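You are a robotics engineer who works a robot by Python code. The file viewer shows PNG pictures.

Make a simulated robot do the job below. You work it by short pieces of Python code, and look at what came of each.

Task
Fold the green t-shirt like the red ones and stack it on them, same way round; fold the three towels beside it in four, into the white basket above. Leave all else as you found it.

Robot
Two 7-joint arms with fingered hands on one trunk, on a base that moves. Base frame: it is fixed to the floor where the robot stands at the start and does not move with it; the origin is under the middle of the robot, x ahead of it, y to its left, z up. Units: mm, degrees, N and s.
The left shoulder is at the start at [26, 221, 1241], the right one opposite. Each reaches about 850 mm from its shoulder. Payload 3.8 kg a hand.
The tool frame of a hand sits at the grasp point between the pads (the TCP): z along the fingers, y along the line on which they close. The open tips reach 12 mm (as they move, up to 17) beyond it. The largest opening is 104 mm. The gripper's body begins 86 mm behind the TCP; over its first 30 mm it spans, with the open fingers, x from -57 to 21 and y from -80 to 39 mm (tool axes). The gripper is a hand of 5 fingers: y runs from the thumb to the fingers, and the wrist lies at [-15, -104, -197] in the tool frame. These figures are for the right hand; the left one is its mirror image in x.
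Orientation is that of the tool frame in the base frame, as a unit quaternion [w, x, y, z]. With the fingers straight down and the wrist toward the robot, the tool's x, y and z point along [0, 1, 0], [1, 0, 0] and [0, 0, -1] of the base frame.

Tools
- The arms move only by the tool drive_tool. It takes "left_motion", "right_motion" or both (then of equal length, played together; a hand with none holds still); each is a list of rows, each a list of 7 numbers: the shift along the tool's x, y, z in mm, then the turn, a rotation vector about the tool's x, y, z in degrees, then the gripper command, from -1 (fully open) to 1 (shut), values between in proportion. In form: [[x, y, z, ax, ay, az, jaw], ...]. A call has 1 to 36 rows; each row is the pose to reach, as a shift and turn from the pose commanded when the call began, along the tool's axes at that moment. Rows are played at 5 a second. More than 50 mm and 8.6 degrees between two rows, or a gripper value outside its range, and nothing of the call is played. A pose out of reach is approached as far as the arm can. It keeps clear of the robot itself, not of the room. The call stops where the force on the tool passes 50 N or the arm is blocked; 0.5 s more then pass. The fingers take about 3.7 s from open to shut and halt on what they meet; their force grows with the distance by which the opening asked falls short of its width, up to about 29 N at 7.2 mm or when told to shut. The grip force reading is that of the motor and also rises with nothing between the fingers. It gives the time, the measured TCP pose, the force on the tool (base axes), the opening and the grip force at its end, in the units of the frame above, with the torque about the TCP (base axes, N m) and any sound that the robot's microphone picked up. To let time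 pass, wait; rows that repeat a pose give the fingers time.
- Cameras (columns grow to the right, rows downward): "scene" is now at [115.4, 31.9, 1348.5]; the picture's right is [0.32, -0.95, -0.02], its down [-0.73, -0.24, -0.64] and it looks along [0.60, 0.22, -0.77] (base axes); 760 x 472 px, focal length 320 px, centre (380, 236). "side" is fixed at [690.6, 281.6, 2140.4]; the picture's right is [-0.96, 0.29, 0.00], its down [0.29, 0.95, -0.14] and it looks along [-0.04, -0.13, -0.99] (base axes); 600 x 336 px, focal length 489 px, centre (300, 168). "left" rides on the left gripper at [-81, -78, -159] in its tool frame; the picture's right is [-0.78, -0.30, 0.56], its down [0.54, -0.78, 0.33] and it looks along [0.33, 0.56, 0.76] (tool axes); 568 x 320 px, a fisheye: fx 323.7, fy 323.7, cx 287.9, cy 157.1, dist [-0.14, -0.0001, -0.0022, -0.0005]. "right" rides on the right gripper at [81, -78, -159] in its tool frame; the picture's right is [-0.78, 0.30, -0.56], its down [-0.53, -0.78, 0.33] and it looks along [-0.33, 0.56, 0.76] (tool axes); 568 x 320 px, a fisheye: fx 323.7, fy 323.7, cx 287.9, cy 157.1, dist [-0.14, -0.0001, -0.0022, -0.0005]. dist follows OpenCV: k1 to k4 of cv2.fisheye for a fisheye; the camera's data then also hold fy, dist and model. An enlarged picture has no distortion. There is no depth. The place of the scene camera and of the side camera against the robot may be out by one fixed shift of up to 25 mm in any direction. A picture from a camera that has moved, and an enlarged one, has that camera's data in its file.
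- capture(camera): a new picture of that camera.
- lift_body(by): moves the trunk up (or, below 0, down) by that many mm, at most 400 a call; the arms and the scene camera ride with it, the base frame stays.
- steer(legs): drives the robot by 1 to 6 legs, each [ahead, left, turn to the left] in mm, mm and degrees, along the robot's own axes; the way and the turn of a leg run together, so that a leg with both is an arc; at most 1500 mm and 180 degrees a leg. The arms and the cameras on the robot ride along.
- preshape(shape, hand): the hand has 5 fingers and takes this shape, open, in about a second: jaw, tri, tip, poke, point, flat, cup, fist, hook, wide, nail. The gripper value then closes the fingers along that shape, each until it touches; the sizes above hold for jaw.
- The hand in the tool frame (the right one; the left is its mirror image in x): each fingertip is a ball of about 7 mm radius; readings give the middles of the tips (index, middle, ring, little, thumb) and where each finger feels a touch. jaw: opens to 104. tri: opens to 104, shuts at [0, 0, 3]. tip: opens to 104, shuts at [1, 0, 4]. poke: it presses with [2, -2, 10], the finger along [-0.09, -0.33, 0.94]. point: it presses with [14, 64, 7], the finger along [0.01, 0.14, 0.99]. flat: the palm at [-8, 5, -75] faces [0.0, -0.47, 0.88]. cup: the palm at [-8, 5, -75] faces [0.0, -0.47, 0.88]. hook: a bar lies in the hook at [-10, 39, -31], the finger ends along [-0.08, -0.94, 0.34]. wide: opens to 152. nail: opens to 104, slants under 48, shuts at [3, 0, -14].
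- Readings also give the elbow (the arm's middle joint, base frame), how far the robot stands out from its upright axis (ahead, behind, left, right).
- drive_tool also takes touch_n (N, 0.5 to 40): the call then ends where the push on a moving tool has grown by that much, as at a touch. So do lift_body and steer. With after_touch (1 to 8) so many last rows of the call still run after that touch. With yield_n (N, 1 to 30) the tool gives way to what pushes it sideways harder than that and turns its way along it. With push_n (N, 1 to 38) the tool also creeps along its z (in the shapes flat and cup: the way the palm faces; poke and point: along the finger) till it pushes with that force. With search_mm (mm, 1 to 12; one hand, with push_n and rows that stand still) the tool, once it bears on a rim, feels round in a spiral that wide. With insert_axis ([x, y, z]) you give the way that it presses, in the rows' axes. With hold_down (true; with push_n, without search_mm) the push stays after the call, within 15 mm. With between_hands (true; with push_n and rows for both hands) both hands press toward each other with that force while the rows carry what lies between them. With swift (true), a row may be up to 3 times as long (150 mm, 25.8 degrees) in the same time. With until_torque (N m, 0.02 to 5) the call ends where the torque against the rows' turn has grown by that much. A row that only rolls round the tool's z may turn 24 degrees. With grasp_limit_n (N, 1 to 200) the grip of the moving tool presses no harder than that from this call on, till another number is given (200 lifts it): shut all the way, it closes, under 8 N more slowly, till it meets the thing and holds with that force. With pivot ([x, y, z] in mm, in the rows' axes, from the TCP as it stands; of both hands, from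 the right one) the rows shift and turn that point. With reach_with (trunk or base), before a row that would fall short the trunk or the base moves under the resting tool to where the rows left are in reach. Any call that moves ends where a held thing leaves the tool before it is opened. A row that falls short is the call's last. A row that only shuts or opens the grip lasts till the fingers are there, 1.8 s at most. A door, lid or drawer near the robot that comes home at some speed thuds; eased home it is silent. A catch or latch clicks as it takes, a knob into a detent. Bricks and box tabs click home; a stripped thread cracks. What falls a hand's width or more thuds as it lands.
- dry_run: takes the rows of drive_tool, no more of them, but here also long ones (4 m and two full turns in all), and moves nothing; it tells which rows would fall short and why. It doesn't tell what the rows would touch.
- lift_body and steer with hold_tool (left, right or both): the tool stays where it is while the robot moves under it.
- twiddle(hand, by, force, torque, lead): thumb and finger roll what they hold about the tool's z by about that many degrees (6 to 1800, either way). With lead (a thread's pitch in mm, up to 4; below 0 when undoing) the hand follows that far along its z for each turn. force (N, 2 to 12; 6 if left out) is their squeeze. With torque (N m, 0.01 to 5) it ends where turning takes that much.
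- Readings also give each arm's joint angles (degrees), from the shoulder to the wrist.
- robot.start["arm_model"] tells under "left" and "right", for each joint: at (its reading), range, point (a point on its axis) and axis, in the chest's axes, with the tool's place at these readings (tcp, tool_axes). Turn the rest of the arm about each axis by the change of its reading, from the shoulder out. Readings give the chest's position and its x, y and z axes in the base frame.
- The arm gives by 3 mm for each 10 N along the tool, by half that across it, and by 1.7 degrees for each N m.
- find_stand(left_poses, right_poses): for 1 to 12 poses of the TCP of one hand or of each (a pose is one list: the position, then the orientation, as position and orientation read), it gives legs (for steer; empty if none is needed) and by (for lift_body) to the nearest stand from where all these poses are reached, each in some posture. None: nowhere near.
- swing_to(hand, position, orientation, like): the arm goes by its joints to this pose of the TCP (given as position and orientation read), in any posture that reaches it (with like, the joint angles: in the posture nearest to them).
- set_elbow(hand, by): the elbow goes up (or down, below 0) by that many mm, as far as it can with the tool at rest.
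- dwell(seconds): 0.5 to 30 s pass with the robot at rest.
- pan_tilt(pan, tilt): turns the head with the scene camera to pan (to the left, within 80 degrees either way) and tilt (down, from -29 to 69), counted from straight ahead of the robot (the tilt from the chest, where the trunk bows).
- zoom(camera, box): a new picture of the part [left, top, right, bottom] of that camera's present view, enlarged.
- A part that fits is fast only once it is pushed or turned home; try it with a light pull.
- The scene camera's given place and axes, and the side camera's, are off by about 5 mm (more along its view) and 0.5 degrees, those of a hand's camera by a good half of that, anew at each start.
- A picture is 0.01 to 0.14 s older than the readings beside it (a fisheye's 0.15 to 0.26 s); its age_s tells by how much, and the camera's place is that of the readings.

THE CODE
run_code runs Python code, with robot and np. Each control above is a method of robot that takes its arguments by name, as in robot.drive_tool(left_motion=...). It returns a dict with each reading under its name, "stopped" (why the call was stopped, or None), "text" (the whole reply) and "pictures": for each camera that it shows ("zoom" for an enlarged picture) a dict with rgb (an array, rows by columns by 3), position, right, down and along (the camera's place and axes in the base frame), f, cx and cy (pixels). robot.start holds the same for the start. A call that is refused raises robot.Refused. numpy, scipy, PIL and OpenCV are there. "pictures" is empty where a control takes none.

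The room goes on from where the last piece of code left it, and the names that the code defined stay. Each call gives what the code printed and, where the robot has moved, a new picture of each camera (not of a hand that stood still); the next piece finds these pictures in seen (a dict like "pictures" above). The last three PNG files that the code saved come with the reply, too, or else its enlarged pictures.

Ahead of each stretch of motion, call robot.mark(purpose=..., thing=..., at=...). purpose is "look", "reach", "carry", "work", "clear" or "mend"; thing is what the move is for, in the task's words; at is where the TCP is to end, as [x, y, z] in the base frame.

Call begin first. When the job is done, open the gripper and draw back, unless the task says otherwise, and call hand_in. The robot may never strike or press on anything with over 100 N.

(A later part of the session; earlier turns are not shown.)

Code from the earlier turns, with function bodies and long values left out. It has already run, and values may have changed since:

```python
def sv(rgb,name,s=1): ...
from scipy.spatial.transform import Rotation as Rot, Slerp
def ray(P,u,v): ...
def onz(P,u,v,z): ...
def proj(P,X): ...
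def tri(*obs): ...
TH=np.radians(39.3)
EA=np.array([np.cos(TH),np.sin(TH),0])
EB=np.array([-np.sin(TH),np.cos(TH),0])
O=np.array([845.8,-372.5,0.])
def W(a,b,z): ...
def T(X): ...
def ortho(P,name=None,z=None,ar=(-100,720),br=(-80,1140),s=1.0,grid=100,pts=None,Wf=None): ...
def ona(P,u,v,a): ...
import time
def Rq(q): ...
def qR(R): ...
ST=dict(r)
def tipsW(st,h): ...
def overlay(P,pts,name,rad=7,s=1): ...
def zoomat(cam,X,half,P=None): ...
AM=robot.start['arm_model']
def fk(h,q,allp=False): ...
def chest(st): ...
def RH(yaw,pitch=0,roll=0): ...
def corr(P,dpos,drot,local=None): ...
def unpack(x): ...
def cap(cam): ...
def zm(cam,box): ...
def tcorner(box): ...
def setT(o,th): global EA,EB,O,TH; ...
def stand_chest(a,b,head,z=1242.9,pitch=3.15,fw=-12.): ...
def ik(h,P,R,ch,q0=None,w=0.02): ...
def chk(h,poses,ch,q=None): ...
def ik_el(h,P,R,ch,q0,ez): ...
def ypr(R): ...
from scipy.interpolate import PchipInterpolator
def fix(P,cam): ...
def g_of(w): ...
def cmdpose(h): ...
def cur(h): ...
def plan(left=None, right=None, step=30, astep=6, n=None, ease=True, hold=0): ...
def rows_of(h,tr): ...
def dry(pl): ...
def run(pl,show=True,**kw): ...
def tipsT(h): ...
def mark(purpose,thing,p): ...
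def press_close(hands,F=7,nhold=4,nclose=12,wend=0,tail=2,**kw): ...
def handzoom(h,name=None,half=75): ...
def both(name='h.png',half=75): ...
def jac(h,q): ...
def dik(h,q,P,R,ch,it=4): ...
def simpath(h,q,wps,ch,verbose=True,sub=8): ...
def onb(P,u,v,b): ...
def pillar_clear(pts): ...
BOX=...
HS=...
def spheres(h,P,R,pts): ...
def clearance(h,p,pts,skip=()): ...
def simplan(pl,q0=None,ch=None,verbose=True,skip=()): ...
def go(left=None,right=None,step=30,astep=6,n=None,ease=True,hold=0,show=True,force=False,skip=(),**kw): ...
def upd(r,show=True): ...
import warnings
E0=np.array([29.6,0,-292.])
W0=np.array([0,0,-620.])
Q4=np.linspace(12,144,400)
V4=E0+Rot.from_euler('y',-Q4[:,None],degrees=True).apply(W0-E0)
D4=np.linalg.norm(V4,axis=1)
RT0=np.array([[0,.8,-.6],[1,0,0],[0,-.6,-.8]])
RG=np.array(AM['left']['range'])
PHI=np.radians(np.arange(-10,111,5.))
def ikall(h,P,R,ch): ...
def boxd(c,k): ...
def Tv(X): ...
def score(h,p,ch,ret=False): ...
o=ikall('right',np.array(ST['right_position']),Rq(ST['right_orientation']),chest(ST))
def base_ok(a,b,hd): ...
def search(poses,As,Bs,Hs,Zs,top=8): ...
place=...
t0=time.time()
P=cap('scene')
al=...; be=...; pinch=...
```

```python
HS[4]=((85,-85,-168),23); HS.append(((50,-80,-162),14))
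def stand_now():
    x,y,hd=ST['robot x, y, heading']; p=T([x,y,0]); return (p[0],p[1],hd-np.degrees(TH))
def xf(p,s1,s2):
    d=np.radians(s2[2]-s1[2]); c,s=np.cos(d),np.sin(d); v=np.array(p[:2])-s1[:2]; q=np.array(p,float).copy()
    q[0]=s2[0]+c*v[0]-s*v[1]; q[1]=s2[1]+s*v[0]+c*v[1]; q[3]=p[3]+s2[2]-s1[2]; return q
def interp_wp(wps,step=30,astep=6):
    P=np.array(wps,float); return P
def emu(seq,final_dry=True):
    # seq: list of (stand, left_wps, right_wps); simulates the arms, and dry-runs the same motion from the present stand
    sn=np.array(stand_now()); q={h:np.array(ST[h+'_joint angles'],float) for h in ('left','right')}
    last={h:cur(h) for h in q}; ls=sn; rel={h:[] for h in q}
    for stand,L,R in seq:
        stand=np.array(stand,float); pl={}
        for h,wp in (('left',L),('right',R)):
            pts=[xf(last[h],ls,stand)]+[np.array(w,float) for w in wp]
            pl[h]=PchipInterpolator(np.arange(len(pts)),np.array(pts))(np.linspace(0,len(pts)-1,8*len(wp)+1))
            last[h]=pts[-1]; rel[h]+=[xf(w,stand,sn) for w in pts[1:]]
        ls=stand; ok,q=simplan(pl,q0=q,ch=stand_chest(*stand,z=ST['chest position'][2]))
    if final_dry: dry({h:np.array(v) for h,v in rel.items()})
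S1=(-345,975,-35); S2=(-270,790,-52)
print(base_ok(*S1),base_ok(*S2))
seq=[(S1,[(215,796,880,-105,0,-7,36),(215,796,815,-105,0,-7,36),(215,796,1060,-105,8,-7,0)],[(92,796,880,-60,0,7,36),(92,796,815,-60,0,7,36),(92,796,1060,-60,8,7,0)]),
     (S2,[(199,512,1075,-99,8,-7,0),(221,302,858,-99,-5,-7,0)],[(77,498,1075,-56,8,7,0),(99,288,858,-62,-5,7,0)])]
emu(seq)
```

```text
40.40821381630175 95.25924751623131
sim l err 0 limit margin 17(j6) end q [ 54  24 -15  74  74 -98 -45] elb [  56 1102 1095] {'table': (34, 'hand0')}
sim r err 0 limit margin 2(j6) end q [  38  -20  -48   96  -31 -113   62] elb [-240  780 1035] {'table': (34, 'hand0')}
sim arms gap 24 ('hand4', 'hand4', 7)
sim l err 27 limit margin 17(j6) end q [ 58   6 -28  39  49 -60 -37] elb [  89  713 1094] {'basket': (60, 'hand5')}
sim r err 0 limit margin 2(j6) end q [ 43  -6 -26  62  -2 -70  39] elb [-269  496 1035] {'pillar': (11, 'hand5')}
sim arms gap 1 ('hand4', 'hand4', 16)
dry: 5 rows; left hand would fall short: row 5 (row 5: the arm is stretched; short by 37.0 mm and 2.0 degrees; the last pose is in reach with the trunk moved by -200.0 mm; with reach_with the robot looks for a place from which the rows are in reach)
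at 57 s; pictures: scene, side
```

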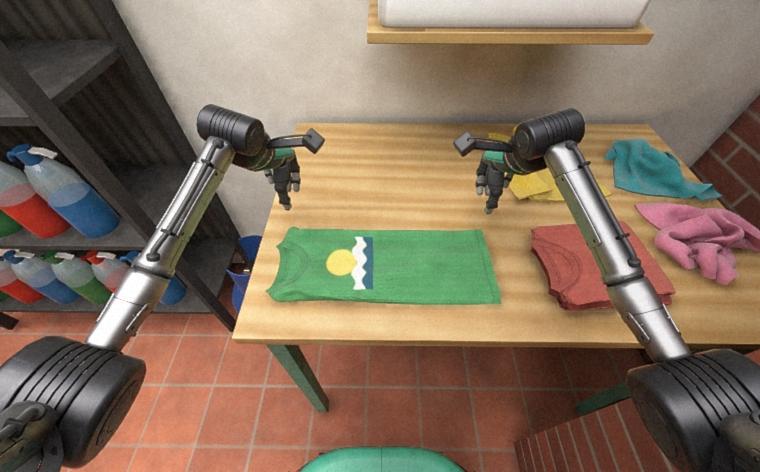

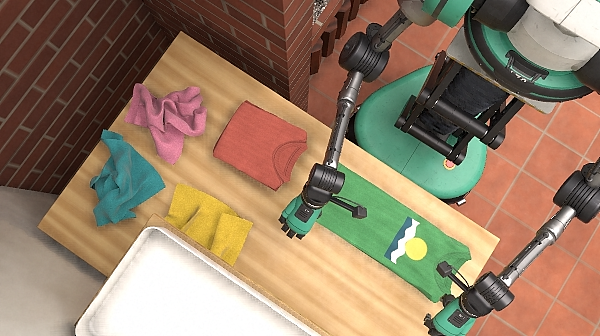

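```python
def handgap(pL,pR):
    S=[]
    for h,p in (('left',pL),('right',pR)):
        m=np.array([1 if h=='right' else -1,1,1]); P=W(*p[:3]);R=RH(*p[3:6]); S.append([(P+R@(m*np.array(c)),r,i) for i,(c,r) in enumerate(HS)])
    d=min((round(np.linalg.norm(a[0]-b[0])-a[1]-b[1]),a[2],b[2]) for a in S[0] for b in S[1])
    return d,int(min(boxd(T(c),'pillar')-r for c,r,i in S[1]))
for L,R in [((-95,-5,-5),(-72,22,0)),((-99,0,-5),(-70,25,0)),((-90,-10,-5),(-75,22,0)),((-99,0,-8),(-66,20,0)),((-99,20,-8),(-66,20,5)),((-99,25,-5),(-75,-5,0))]:
    print(L,R,handgap((221,302,858)+L,(99,288,858)+R))
place=[('left',(198,505,1075,-99,5,-7)),('right',(76,491,1075,-66,25,2)),('left',(221,302,858,-99,0,-7)),('right',(99,288,858,-68,22,0))]
for s in search(place,range(-320,-229,15),range(660,900,25),range(-70,-24,5),(1243,),top=12): print([float(x) for x in s])
S1=(-340,1040,-40); ch1=stand_chest(*S1)
for h,p in [('left',(215,796,815,-105,0,-7)),('right',(92,796,815,-60,0,7)),('left',(200,800,1080,-108,5,-7)),('right',(77,800,1080,-62,25,2))]: print(h,score(h,p,ch1,True))
```

```text
(-95, -5, -5) (-72, 22, 0) ((48, 4, 4), 78)
(-99, 0, -5) (-70, 25, 0) ((45, 4, 4), 75)
(-90, -10, -5) (-75, 22, 0) ((62, 4, 2), 83)
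(-99, 0, -8) (-66, 20, 0) ((44, 4, 4), 63)
(-99, 20, -8) (-66, 20, 5) ((21, 4, 4), 53)
(-99, 25, -5) (-75, -5, 0) ((51, 4, 4), 53)
[18.0, -245.0, 810.0, -65.0, 1243.0]
[17.4, -230.0, 810.0, -70.0, 1243.0]
[17.0, -230.0, 810.0, -65.0, 1243.0]
[16.6, -260.0, 810.0, -65.0, 1243.0]
[16.2, -230.0, 835.0, -70.0, 1243.0]
[15.1, -245.0, 785.0, -65.0, 1243.0]
[14.4, -230.0, 810.0, -60.0, 1243.0]
[14.2, -230.0, 785.0, -70.0, 1243.0]
[14.0, -230.0, 785.0, -65.0, 1243.0]
[13.9, -260.0, 785.0, -65.0, 1243.0]
[13.6, -245.0, 810.0, -70.0, 1243.0]
[13.6, -260.0, 785.0, -60.0, 1243.0]
left (np.float64(23.088123424839225), {'q': array([ 47,   0,  13,  45,  29, -85, -75]), 'el': array([   0, 1056, 1050]), 'cl': 121, 'self': 72, 'phi': -10})
right (np.float64(27.533831963890396), {'q': array([ 59,   5, -89,  77,  19, -80, 104]), 'el': array([-270,  701, 1077]), 'cl': 151, 'self': 73, 'phi': 70})
left (np.float64(42.5379942849333), {'q': array([ 87,  45, -77,  73, 116, -70, -43]), 'el': array([ 116, 1191, 1225]), 'cl': 138, 'self': 133, 'phi': 80})
right (np.float64(8.409175189341255), {'q': array([ 105,   -1, -103,   99,   46, -107,  120]), 'el': array([-219,  695, 1294]), 'cl': 302, 'self': 75, 'phi': 110})
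at 57 s; pictures: none, as the robot has not moved
```

```python
place=[('left',(198,508,1075,-102,10,-7)),('right',(76,494,1075,-62,38,2)),('left',(221,302,858,-97,3,-5)),('right',(99,288,858,-68,24,0))]
for s in search(place,range(-300,-239,15),range(700,900,20),range(-70,-39,5),(1243,),top=6): print([float(x) for x in s])
def simseq(seq,q,last):
    ls=np.array(seq[0][0],float)
    for stand,L,R in seq:
        stand=np.array(stand,float); pl={}
        for h,wp in (('left',L),('right',R)):
            pts=[xf(last[h],ls,stand)]+[np.array(w,float) for w in wp]
            print(h,'from',pts[0])
            pl[h]=PchipInterpolator(np.arange(len(pts)),np.array(pts))(np.linspace(0,len(pts)-1,8*len(wp)+1)); last[h]=pts[-1]
        ls=stand; ok,q=simplan(pl,q0=q,ch=stand_chest(*stand,z=ST['chest position'][2]))
S1=(-340,1040,-40); S2=(-255,790,-60); ch1=stand_chest(*S1)
pL=(215,796,870,-105,0,-7,36); pR=(92,796,870,-60,0,7,36)
for phiL,phiR in ((35,45),(45,60),(45,75)):
    q={'left':ikall('left',W(*pL[:3]),RH(*pL[3:6]),ch1)[0][(phiL+10)//5],'right':ikall('right',W(*pR[:3]),RH(*pR[3:6]),ch1)[0][(phiR+10)//5]}
    print('---',phiL,phiR,q)
    simseq([(S1,[(215,796,815,-105,0,-7,36),(205,815,950,-100,4,-7,0),(188,848,1078,-88,10,-7,0)],[(92,796,815,-60,0,7,36),(83,803,950,-54,20,5,0),(70,812,1078,-46,38,2,0)]),
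     (S2,[(198,512,1075,-102,10,-7,0),(221,302,858,-97,3,-5,0)],[(76,498,1075,-62,38,2,0),(99,288,858,-68,24,0,0)])],q,{'left':np.array(pL,float),'right':np.array(pR,float)})
```

```text
[18.5, -240.0, 820.0, -65.0, 1243.0]
[17.6, -255.0, 820.0, -65.0, 1243.0]
[17.0, -240.0, 800.0, -65.0, 1243.0]
[16.6, -240.0, 800.0, -60.0, 1243.0]
[16.5, -240.0, 840.0, -65.0, 1243.0]
[16.5, -255.0, 800.0, -60.0, 1243.0]
--- 35 45 {'left': array([ 49.1,  21.1, -27.2,  55.5,  67.9, -78.6, -56.5]), 'right': array([ 45.7,   2.3, -67.2,  84.4,   3.5, -90.5,  86.8])}
left from [ 215.  796.  870. -105.    0.   -7.   36.]
right from [ 92. 796. 870. -60.   0.   7.  36.]
sim l err 0 limit margin 28(j6) end q [ 41  36 -12 100  72 -86 -18] elb [  60 1210 1069] {'table': (34, 'hand0')}
sim r err 0 limit margin 7(j6) end q [  60    7  -79  113  -18 -107   79] elb [-273  689 1087] {'table': (34, 'hand0')}
sim arms gap 24 ('hand4', 'hand4', 0)
left from [ 175.5  429.  1078.  -108.    10.    -7.     0. ]
right from [  52.3  435.5 1078.   -66.    38.     2.     0. ]
sim l err 0 limit margin 28(j6) end q [ 52  15 -25  46  55 -59 -37] elb [ 122  707 1074] {}
sim r err 0 limit margin 4(j6) end q [ 55   3 -80  65 -10 -68  88] elb [-302  460 1066] {}
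sim arms gap 36 ('hand4', 'hand4', 16)
--- 45 60 {'left': array([ 51.9,  25.2, -37. ,  55.5,  76.6, -74.4, -55.1]), 'right': array([ 55.9,   5.4, -78.5,  84.4,  15.1, -89. ,  96.1])}
left from [ 215.  796.  870. -105.    0.   -7.   36.]
right from [ 92. 796. 870. -60.   0.   7.  36.]
sim l err 0 limit margin 37(j6) end q [ 45  46 -22 100  80 -77 -16] elb [  76 1242 1101] {'table': (34, 'hand0')}
sim r err 0 limit margin 5(j6) end q [  73    8  -88  113   -5 -110   91] elb [-257  667 1142] {'table': (34, 'hand0')}
sim arms gap 24 ('hand4', 'hand4', 0)
left from [ 175.5  429.  1078.  -108.    10.    -7.     0. ]
right from [  52.3  435.5 1078.   -66.    38.     2.     0. ]
sim l err 0 limit margin 30(j4) end q [ 55  19 -36  46  64 -55 -34] elb [ 136  712 1084] {}
sim r err 0 limit margin 2(j6) end q [ 60   3 -87  65  -4 -68  93] elb [-298  448 1083] {}
sim arms gap 36 ('hand4', 'hand4', 16)
--- 45 75 {'left': array([ 51.9,  25.2, -37. ,  55.5,  76.6, -74.4, -55.1]), 'right': array([ 66.5,   6.5, -90.3,  84.4,  26.3, -85.6, 105.1])}
left from [ 215.  796.  870. -105.    0.   -7.   36.]
right from [ 92. 796. 870. -60.   0.   7.  36.]
sim l err 0 limit margin 37(j6) end q [ 45  46 -22 100  80 -77 -16] elb [  76 1242 1101] {'table': (34, 'hand0')}
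sim r err 0 limit margin 5(j6) end q [  86    7  -97  113    8 -109  103] elb [-244  659 1201] {'table': (34, 'hand0')}
sim arms gap 24 ('hand4', 'hand4', 0)
left from [ 175.5  429.  1078.  -108.    10.    -7.     0. ]
right from [  52.3  435.5 1078.   -66.    38.     2.     0. ]
sim l err 0 limit margin 30(j4) end q [ 55  19 -36  46  64 -55 -34] elb [ 136  712 1084] {}
sim r err 0 limit margin 2(j6) end q [  75    1 -109   65   13  -67  107] elb [-277  429 1139] {'pillar': (52, 'upper')}
sim arms gap 36 ('hand4', 'hand4', 16)
at 57 s; pictures: none, as the robot has not moved
```

```python
def leg_to(S,S0=None):
    a0,b0,h0=S0 or stand_now(); th=S[2]-h0; hm=np.radians(h0+th/2); d=np.array([S[0]-a0,S[1]-b0])
    k=np.sinc(np.radians(th)/2/np.pi); u=(d[0]*np.cos(hm)+d[1]*np.sin(hm))/k; v=(-d[0]*np.sin(hm)+d[1]*np.cos(hm))/k
    return [float(u),float(v),float(th)]
def leg_check(leg,S0=None):
    s=np.array(S0 or stand_now(),float); s0=s.copy(); mb=1e9; best={}
    SP={}
    for h in ('left','right'):
        cp,cR=chest(ST); _,_,pp=fk(h,ST[h+'_joint angles'],True); SP[h]=[(T(c),r,n) for c,r,n in spheres(h,np.array(ST[h+'_position']),Rq(ST[h+'_orientation']),cp+pp@cR.T)]
    for i in range(30):
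        hm=np.radians(s[2]+leg[2]/60); s[0]+=(leg[0]*np.cos(hm)-leg[1]*np.sin(hm))/30; s[1]+=(leg[0]*np.sin(hm)+leg[1]*np.cos(hm))/30; s[2]+=leg[2]/30
        mb=min(mb,base_ok(*s))
        for h in SP:
            for c,r,n in SP[h]:
                c2=xf(np.r_[c,0],np.array(stand_now()),s)[:3]
                for k in BOX:
                    d=boxd(c2,k)-r
                    if d<best.get(k,(1e9,))[0]: best[k]=(int(d),h,n)
    print('leg',np.array(leg),'ends',s,'base gap',int(mb),{k:v for k,v in best.items() if v[0]<90})
    return mb>15 and all(v[0]>15 for v in best.values())
S1=(-345,1040,-40)
lg=leg_to(S1); ok=leg_check(lg)
if ok:
    mark('reach','green t-shirt',(225,806,895))
    upd(robot.steer(legs=[lg]),False); r=upd(robot.pan_tilt(pan=8,tilt=50)); print(stand_now())
```

```text
leg [-92.3 236.  -41.2] ends [-345. 1040.  -40.] base gap 38 {}
t 60.8 stopped: None
  l T [224.4 803.6 895.2] ypr [-39.7  -4.9  -0.2] F [ 0.4 -0.2  0.2] w 36.2 g 0.1 q [ 35  17 -21  86  16 -79  18] elb [ -11 1135 1014]
  r T [-21.  508.7 895.5] ypr [-40.   -5.   -0.2] F [-0.2  0.3  0.2] w 39.7 g 0.0 q [ 32  17 -18  88  14 -81  18] elb [-387  678 1008]
(np.float64(-350.68261388614286), np.float64(1027.0843380883912), np.float64(-38.260253060448136))
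at 61 s; pictures: scene, right, left, side
```

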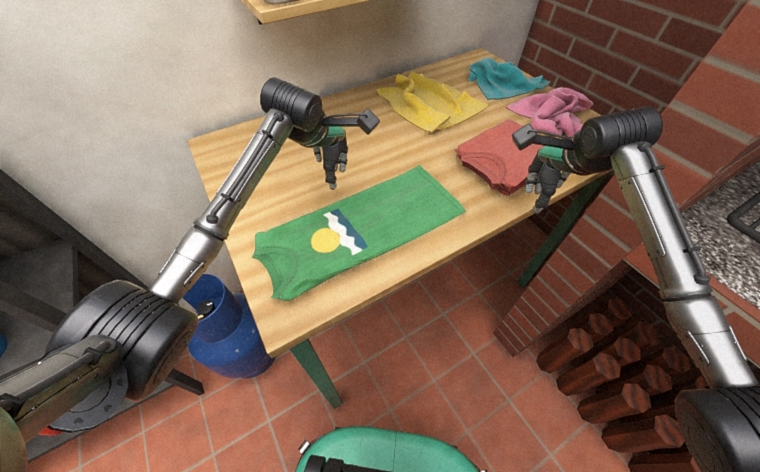

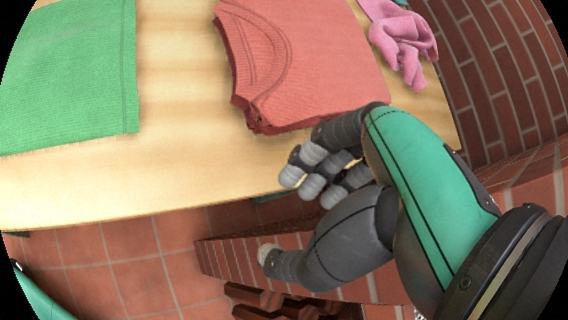

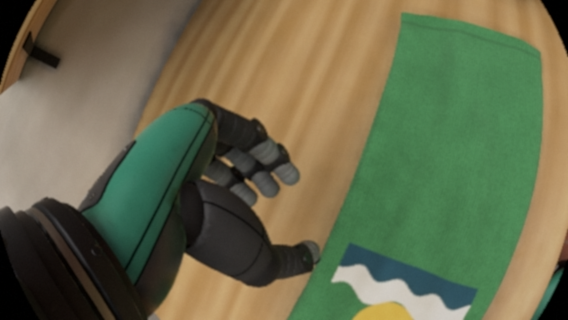

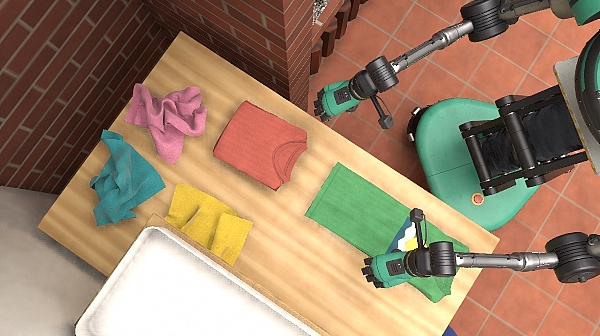

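```python
def views(cams=('left','right','scene','side'),z=805,ar=(-30,300),br=(420,1080),s=1.2,pts=None,name='a.png',grid=50):
    ims=[ortho(cap(c),None,z=z,ar=ar,br=br,s=s,grid=grid,pts=pts) for c in cams]
    if len(ims)%2: ims.append(ims[-1]*0)
    sv(np.vstack([np.hstack(ims[i:i+2]) for i in range(0,len(ims),2)]),name)
views(br=(540,1080),s=1.5,pts=[(0,1060),(67,579),(240,584)])
```

```text
at 61 s; pictures: a.png
```

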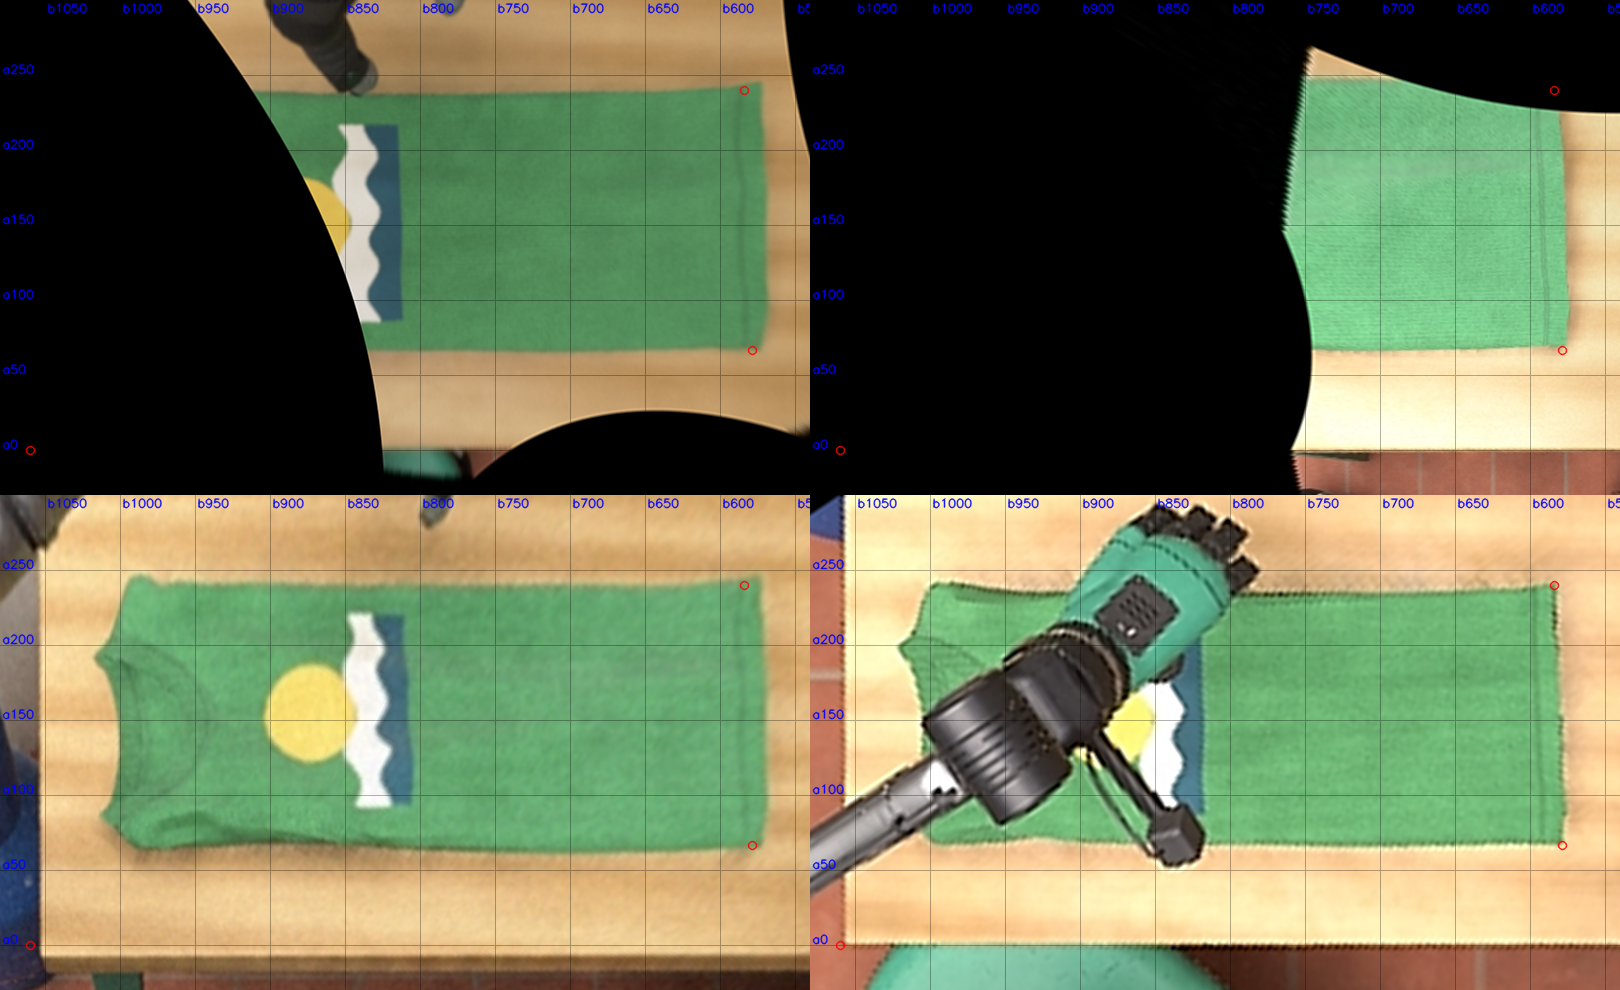

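```python
setT(O-5*EB,TH)
S1=stand_now(); S2=(-250,805,-61)
for dzR,dzL in ((0,0),(30,0),(50,20)):
    q={}
    for h,dz in (('left',dzL),('right',dzR)):
        q[h]=ik_el(h,np.array(ST[h+'_position']),Rq(ST[h+'_orientation']),chest(ST),ST[h+'_joint angles'],ST[h+'_elbow'][2]+dz)[0]
    print('---',dzR,dzL)
    simseq([(S1,[(218,800,875,-100,0,-7,40),(215,796,815,-105,0,-7,40)],[(80,780,875,-57,0,7,40),(93,796,815,-60,0,7,40)]),
        (S1,[(205,815,950,-100,4,-7,0),(188,848,1078,-88,10,-7,0)],[(83,803,950,-54,20,5,0),(70,812,1078,-46,40,2,0)]),
     (S2,[(198,512,1075,-102,10,-7,0),(221,302,858,-97,3,-5,0)],[(76,498,1075,-62,42,2,0),(99,288,858,-68,24,0,0)])],q,{h:cur(h) for h in q})
```

```text
--- 0 0
left from [224.4 808.6 895.2 -39.7  -4.9  -0.2  40. ]
right from [-21.  513.7 895.5 -40.   -5.   -0.2  40. ]
sim l err 0 limit margin 35(j6) end q [ 52  13 -22  38  63 -75 -69] elb [  27 1088 1073] {'table': (34, 'hand0')}
sim r err 0 limit margin 10(j2) end q [ 24 -13 -43  75 -26 -78  70] elb [-320  832  987] {'table': (34, 'hand0')}
sim arms gap 23 ('hand4', 'hand4', 16)
left from [ 215.  796.  815. -105.    0.   -7.   40.]
right from [ 93. 796. 815. -60.   0.   7.  40.]
sim l err 0 limit margin 23(j6) end q [ 42  28  -7  96  66 -92 -23] elb [  37 1180 1057] {'table': (34, 'hand0')}
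sim r err 0 limit margin 10(j2) end q [ 31  -5 -61 111 -48 -91  56] elb [-320  790  992] {'table': (34, 'hand0')}
sim arms gap 23 ('hand4', 'hand4', 0)
left from [ 175.7  427.  1078.  -110.7   10.    -7.     0. ]
right from [  52.9  439.4 1078.   -68.7   40.     2.     0. ]
sim l err 0 limit margin 21(j6) end q [ 53  11 -18  42  49 -59 -39] elb [ 115  703 1077] {}
sim r err 0 limit margin 16(j2) end q [ 39  -6 -51  63 -31 -59  70] elb [-296  537 1018] {}
sim arms gap 36 ('hand4', 'hand4', 16)
--- 30 0
left from [224.4 808.6 895.2 -39.7  -4.9  -0.2  40. ]
right from [-21.  513.7 895.5 -40.   -5.   -0.2  40. ]
sim l err 0 limit margin 35(j6) end q [ 52  13 -22  38  63 -75 -69] elb [  27 1088 1073] {'table': (34, 'hand0')}
sim r err 0 limit margin 17(j2) end q [ 32  -5 -54  75 -14 -82  79] elb [-312  786  997] {'table': (34, 'hand0')}
sim arms gap 23 ('hand4', 'hand4', 16)
left from [ 215.  796.  815. -105.    0.   -7.   40.]
right from [ 93. 796. 815. -60.   0.   7.  40.]
sim l err 0 limit margin 23(j6) end q [ 42  28  -7  96  66 -92 -23] elb [  37 1180 1057] {'table': (34, 'hand0')}
sim r err 0 limit margin 14(j6) end q [  44    2  -69  111  -36 -101   66] elb [-297  733 1027] {'table': (34, 'hand0')}
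sim arms gap 23 ('hand4', 'hand4', 0)
left from [ 175.7  427.  1078.  -110.7   10.    -7.     0. ]
right from [  52.9  439.4 1078.   -68.7   40.     2.     0. ]
sim l err 0 limit margin 21(j6) end q [ 53  11 -18  42  49 -59 -39] elb [ 115  703 1077] {}
sim r err 0 limit margin 13(j6) end q [ 47  -1 -64  63 -21 -63  78] elb [-302  505 1038] {}
sim arms gap 36 ('hand4', 'hand4', 16)
--- 50 20
left from [224.4 808.6 895.2 -39.7  -4.9  -0.2  40. ]
right from [-21.  513.7 895.5 -40.   -5.   -0.2  40. ]
sim l err 0 limit margin 35(j4) end q [ 54  16 -32  38  71 -72 -68] elb [  34 1095 1079] {'table': (34, 'hand0')}
sim r err 0 limit margin 20(j2) end q [ 37  -3 -60  75  -8 -83  84] elb [-306  765 1007] {'table': (34, 'hand0')}
sim arms gap 23 ('hand4', 'hand4', 16)
left from [ 215.  796.  815. -105.    0.   -7.   40.]
right from [ 93. 796. 815. -60.   0.   7.  40.]
sim l err 0 limit margin 31(j6) end q [ 44  38 -16  96  75 -84 -20] elb [  53 1215 1082] {'table': (34, 'hand0')}
sim r err 0 limit margin 10(j6) end q [  51    4  -74  111  -30 -104   71] elb [-285  710 1051] {'table': (34, 'hand0')}
sim arms gap 23 ('hand4', 'hand4', 0)
left from [ 175.7  427.  1078.  -110.7   10.    -7.     0. ]
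right from [  52.9  439.4 1078.   -68.7   40.     2.     0. ]
sim l err 0 limit margin 31(j4) end q [ 55  15 -29  42  58 -56 -36] elb [ 128  709 1084] {}
sim r err 0 limit margin 9(j6) end q [ 51   1 -71  63 -16 -64  82] elb [-302  490 1051] {}
sim arms gap 36 ('hand4', 'hand4', 16)
at 61 s; pictures: none, as the robot has not moved
```

```python
mark('reach','green t-shirt',(215,796,815))
upd(robot.set_elbow(hand='right',by=40),False)
r=go([(220,802,885,-92,-1,-6,40),(215,796,826,-105,0,-7,40)],[(72,765,885,-56,-1,6,40),(92,796,826,-60,0,7,40)],step=32,astep=6.5)
for h in ('left','right'): print(tipsT(h))
both()
```

```text
sim l err 0 limit margin 36(j6) end q [ 51  14 -22  42  62 -76 -67] elb [  28 1093 1070] {'table': (45, 'hand0')}
sim r err 0 limit margin 19(j2) end q [ 35  -4 -57  77 -10 -84  80] elb [-309  773 1003] {'table': (45, 'hand0')}
sim arms gap 24 ('hand4', 'hand4', 12)
dry: 13 rows; every row is in reach
t 64.9 stopped: None
  l T [214.4 796.1 826.3] ypr [-104.8   -0.1   -7. ] F [ 0.2 -0.1  0.1] w 36.2 g 0.1 q [ 51  14 -21  42  62 -76 -67] elb [  26 1094 1069]
  r T [ 91.5 795.8 827.2] ypr [-60.2  -0.    7.3] F [0.2 0.1 0.4] w 39.7 g 0.0 q [ 37  -2 -60  78  -8 -84  83] elb [-308  763 1007]
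[[201.5 772.5 822.6]
 [216.8 767.4 820.9]
 [233.9 763.5 822.6]
 [248.6 757.  833.5]
 [220.8 822.2 823. ]]
[[110.5 776.  824.3]
 [ 96.  767.2 821.9]
 [ 80.9 757.9 823.2]
 [ 67.4 748.7 833.4]
 [ 77.7 820.6 824.2]]
at 65 s; pictures: scene, right, left, side, h.png
```

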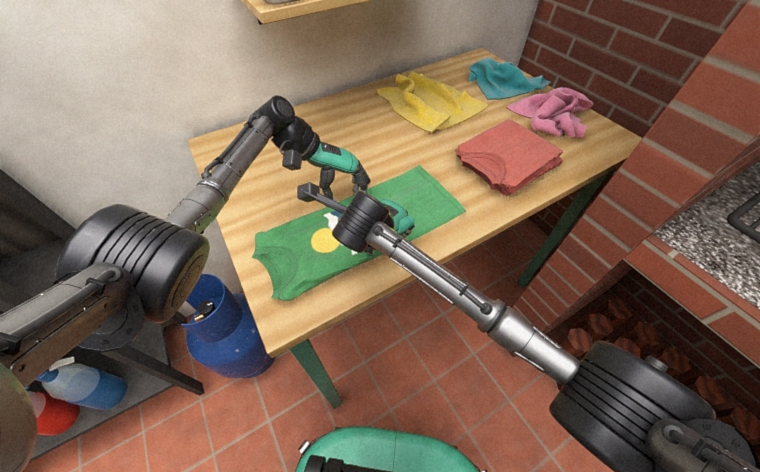

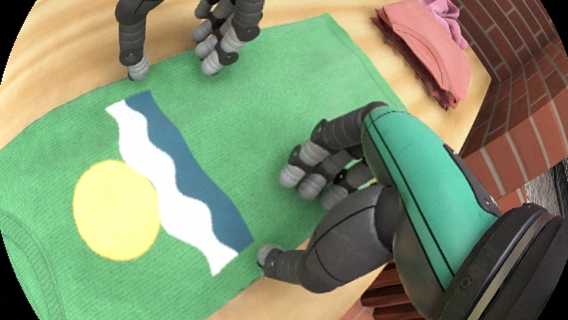

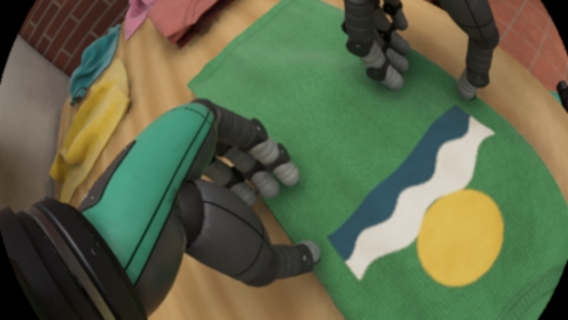

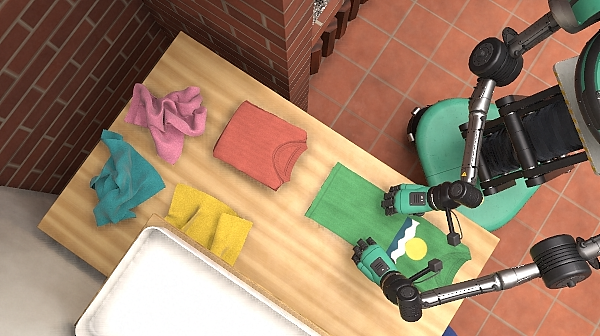

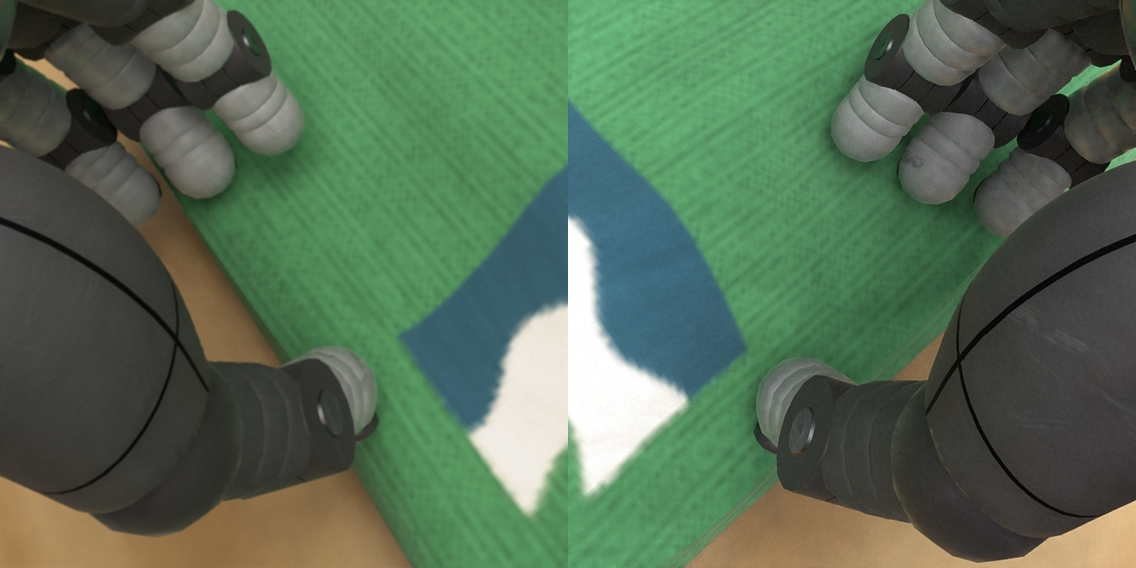

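```python
r=go([(214,796,821,-105,0.5,-7,40)],[(96,796,822,-60,0.5,7,40)],n=2,show=False)
r=press_close(('left','right'),F=8,nhold=5,nclose=9,tail=1)
both()
z=zm('scene',[240,140,480,310]); sv(z['rgb'],'a.png',1.5)
```

```text
sim l err 0 limit margin 36(j2) end q [ 51  14 -21  41  62 -76 -68] elb [  26 1092 1069] {'table': (40, 'hand0')}
sim r err 0 limit margin 19(j2) end q [ 37  -3 -60  75  -8 -83  83] elb [-304  766 1009] {'table': (41, 'hand0')}
sim arms gap 20 ('hand4', 'hand4', 1)
dry: 2 rows; every row is in reach
t 70.5 stopped: None
  l T [211.6 795.1 813.4] ypr [-105.4    1.    -6.5] F [-1.2 -0.2  9.2] w 7.8 g 28.9 q [ 51  13 -21  38  62 -74 -70] elb [  25 1089 1069]
  r T [ 97.7 796.9 817.2] ypr [-59.9   0.8   7.1] F [ 0.7 -1.1  8. ] w 8.1 g 29.4 q [ 40  -3 -64  74  -5 -82  86] elb [-299  759 1016]
at 71 s; pictures: scene, right, left, side, h.png, a.png
```

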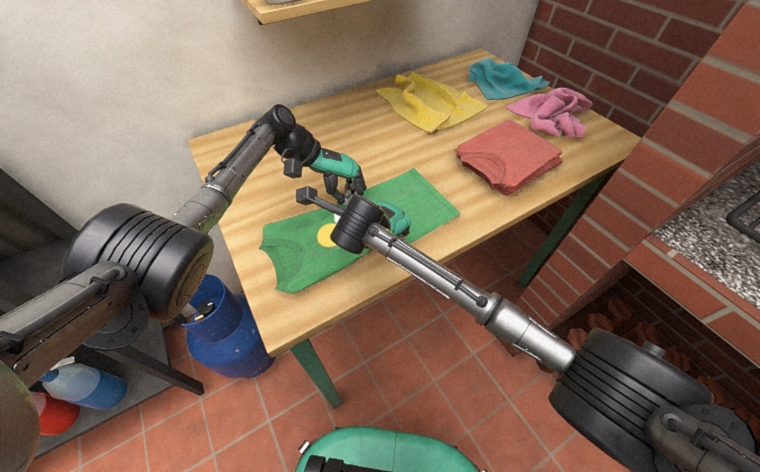

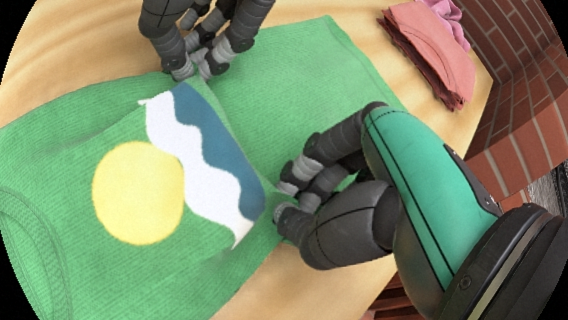

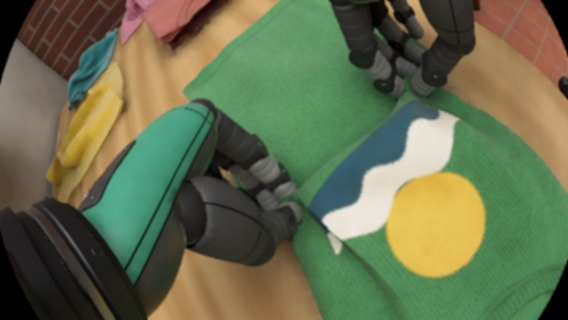

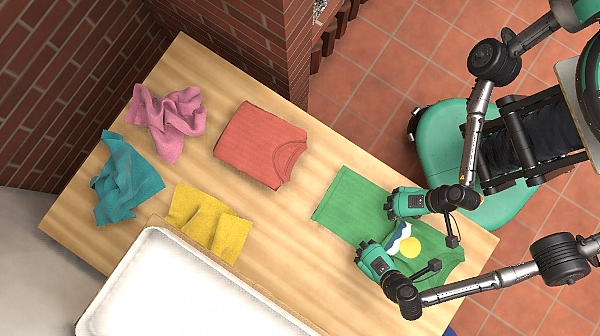

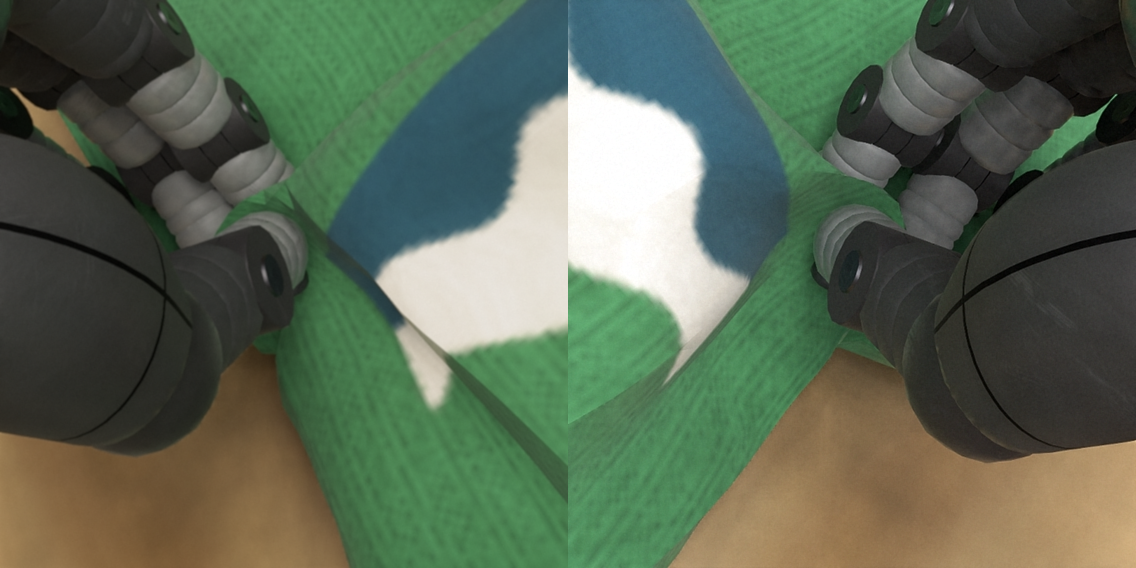

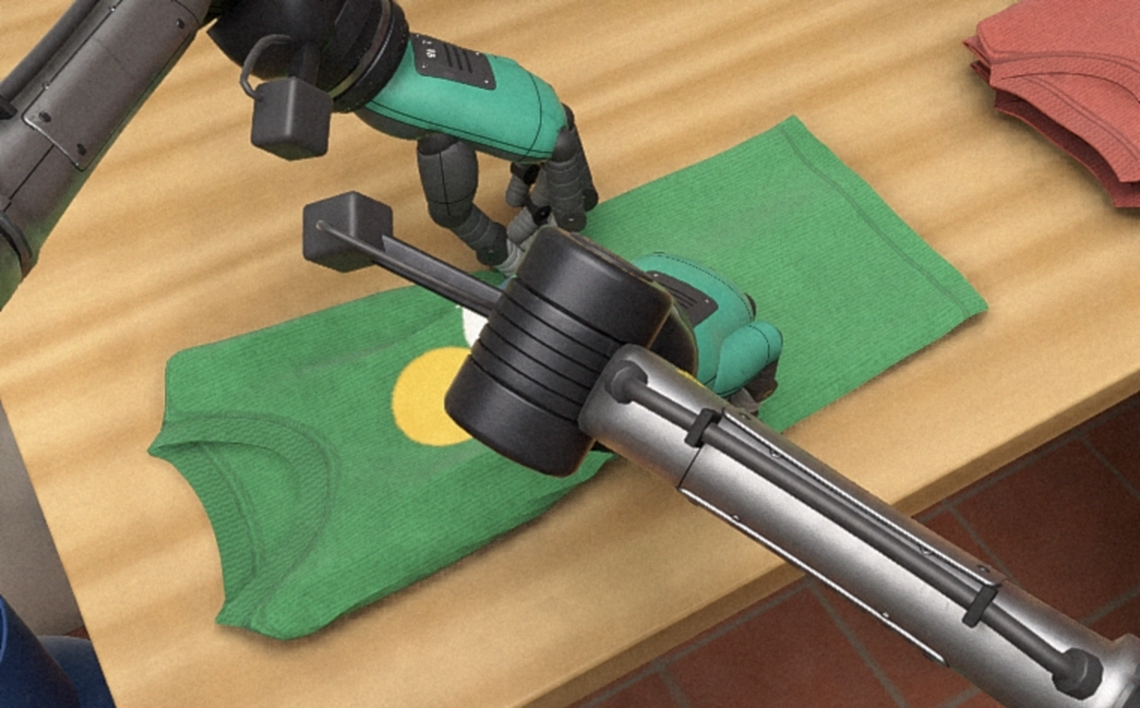

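```python
mark('work','green t-shirt',(186,846,1078))
r=go([(212,796,860,-105,1,-7),(203,812,960,-101,4,-7),(185,840,1078,-90,10,-7)],[(96,796,863,-60,4,7),(86,803,962,-56,20,5),(72,810,1078,-50,38,2)],step=20,astep=5)
z=zm('scene',[200,60,500,310]); sv(z['rgb'],'a.png',1.5)
z=zm('side',[330,170,500,300]); sv(z['rgb'],'b.png',1.5)
```

```text
sim l err 0 limit margin 22(j6) end q [ 43  27  -7  94  66 -93 -24] elb [  36 1170 1059] {'table': (40, 'hand0')}
sim r err 0 limit margin 6(j6) end q [  55    2  -75  107  -25 -109   75] elb [-271  711 1069] {'table': (43, 'hand0')}
sim arms gap 18 ('hand4', 'hand4', 0)
dry: 16 rows; every row is in reach
t 74.3 stopped: None
  l T [ 187.4  838.5 1075.7] ypr [-89.9   9.3  -7.4] F [ 0.2  0.2 -0.6] w 5.1 g 28.9 q [ 44  26  -8  94  66 -94 -24] elb [  38 1167 1059]
  r T [  73.1  808.5 1075.3] ypr [-50.1  37.6   2. ] F [-0.1 -0.1 -0.4] w 3.2 g 29.1 q [  55    2  -75  107  -26 -108   74] elb [-271  712 1065]
at 75 s; pictures: scene, right, left, side, a.png, b.png
```

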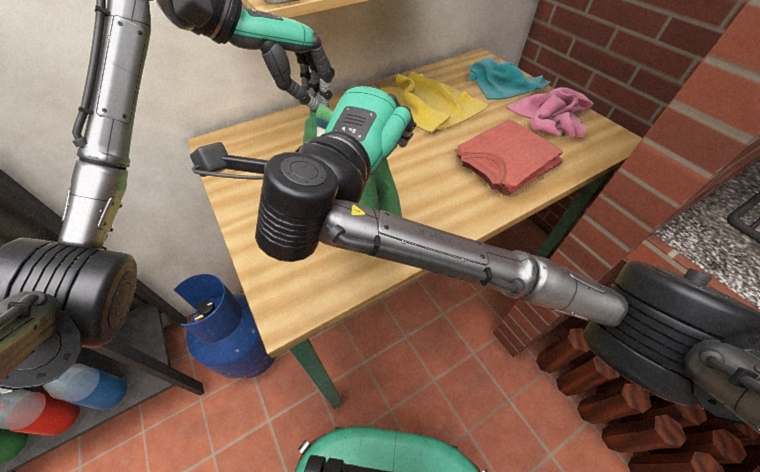

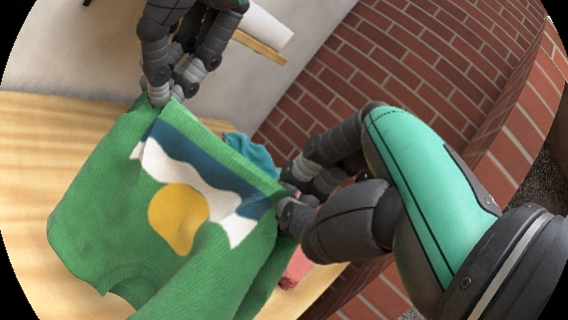

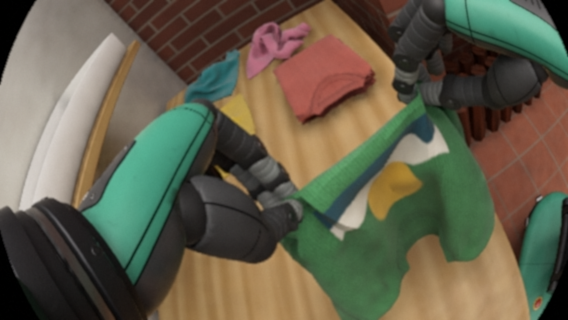

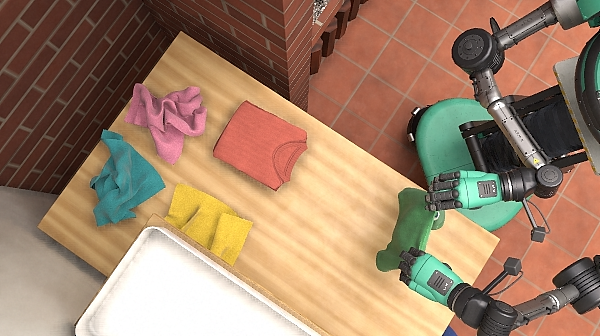

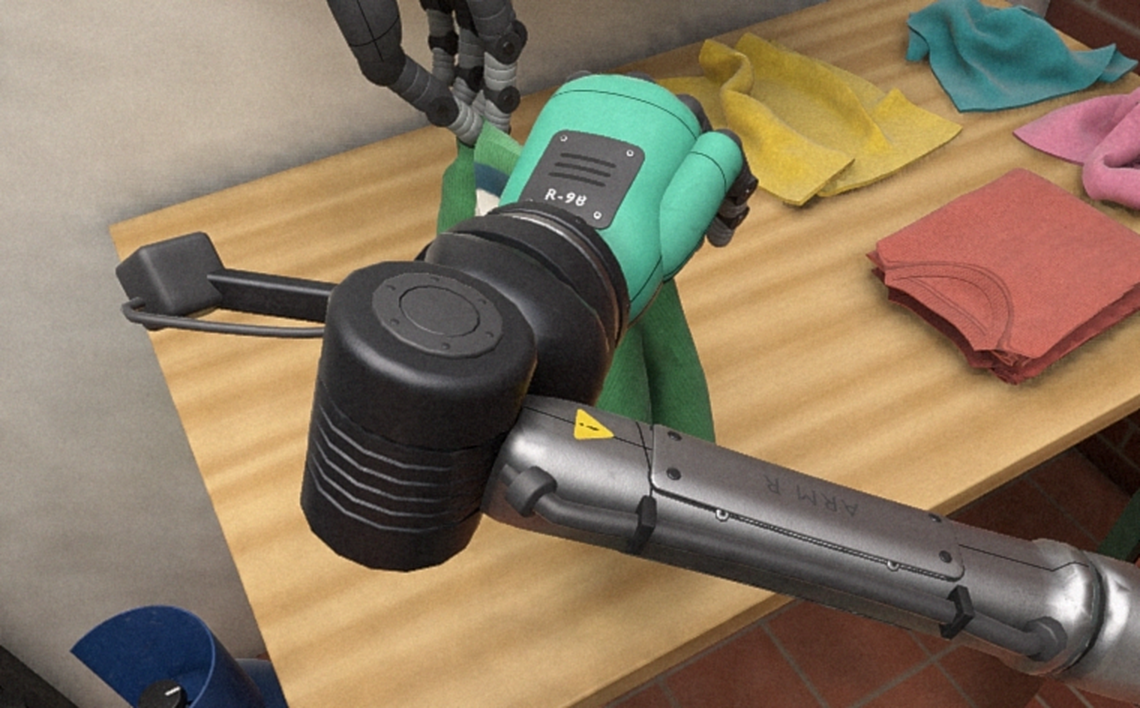

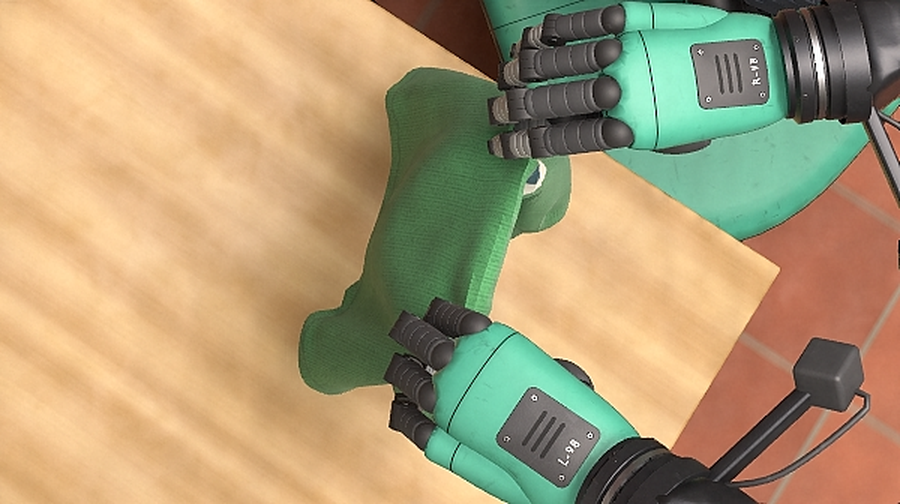

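```python
z1=zm('right',[40,90,270,320]); z2=zm('left',[280,90,510,320])
sv(np.hstack([z2['rgb'],z1['rgb']]),'a.png',1.3)
S2=(-252,805,-61); lg=leg_to(S2); print(leg_check(lg))
```

```text
leg [238.5 -72.4 -22.7] ends [-252.  805.  -61.] base gap 0 {}
False
at 77 s; pictures: a.png
```

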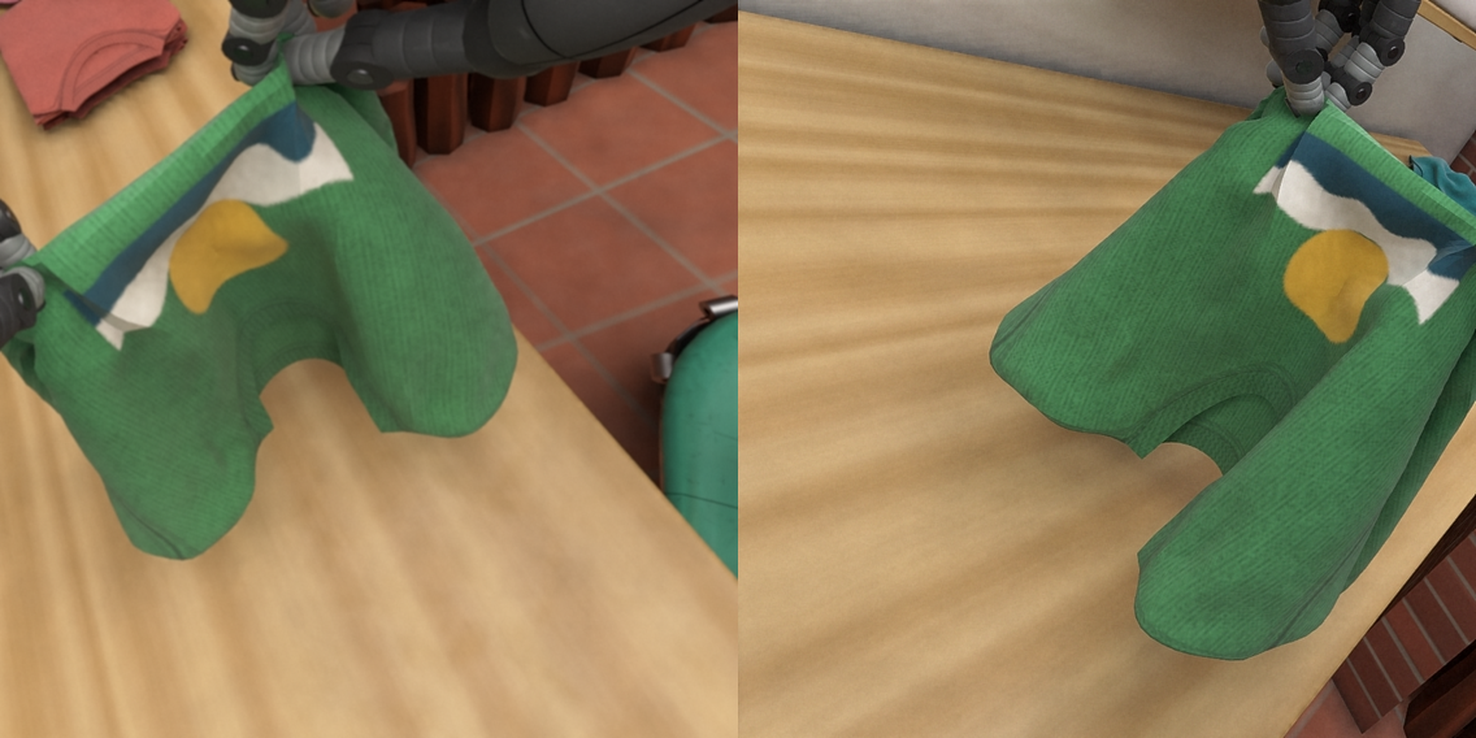

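```python
Sm=(-348,905,-51); l1=leg_to(Sm); l2=leg_to(S2,Sm)
ok=leg_check(l1) and leg_check(l2,Sm)
print([xf(cur(h),np.array(stand_now()),np.array(S2)) for h in ('left','right')])
if ok:
    mark('carry','green t-shirt',(175,440,1076))
    r=upd(robot.steer(legs=[l1,l2])); print(stand_now())
    views(br=(200,700),ar=(-30,330),z=833,s=1.5,pts=[(186.8,502.5),(87.9,493.1),(246.3,294.3),(75.5,278.9),(51.8,463.7),(229.2,479.6)])
```

```text
leg [ 91.4 -88.7 -12.7] ends [-348.  905.  -51.] base gap 10 {}
[array([ 169.4,  418.5, 1075.7, -112.6,    9.3,   -7.4,    0. ]), array([  52.4,  434.9, 1075.3,  -72.8,   37.6,    2. ,    0. ])]
at 77 s; pictures: none, as the robot has not moved
```

```python
Sm=(-378,895,-48); S2=(-256,808,-61); l1=leg_to(Sm); l2=leg_to(S2,Sm)
ok=leg_check(l1)&leg_check(l2,Sm)
RP=[(186.8,502.5),(87.9,493.1),(246.3,294.3),(75.5,278.9),(51.8,463.7),(229.2,479.6)]
if ok:
    mark('carry','green t-shirt',(175,440,1076))
    r=upd(robot.steer(legs=[l1,l2])); print(stand_now())
    views(br=(200,700),ar=(-30,330),z=833,s=1.5,pts=RP)
```

```text
leg [  73.9 -118.9   -9.7] ends [-378.  895.  -48.] base gap 29 {}
leg [142.   48.9 -13. ] ends [-256.  808.  -61.] base gap 51 {}
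t 80.3 stopped: None
  l T [ 163.9  418.6 1075. ] ypr [-113.1    9.4   -7.3] F [0.2 0.4 0. ] w 5.1 g 29.2 q [ 43  26  -7  94  66 -93 -24] elb [ 154  780 1059]
  r T [  46.7  435.4 1075. ] ypr [-73.1  37.6   1.9] F [-0.3 -0.2 -0.2] w 3.2 g 29.5 q [  55    2  -75  107  -26 -108   74] elb [-310  483 1065]
(np.float64(-253.27791008909992), np.float64(808.0527249660231), np.float64(-61.56025306044813))
at 81 s; pictures: scene, right, left, side, a.png
```

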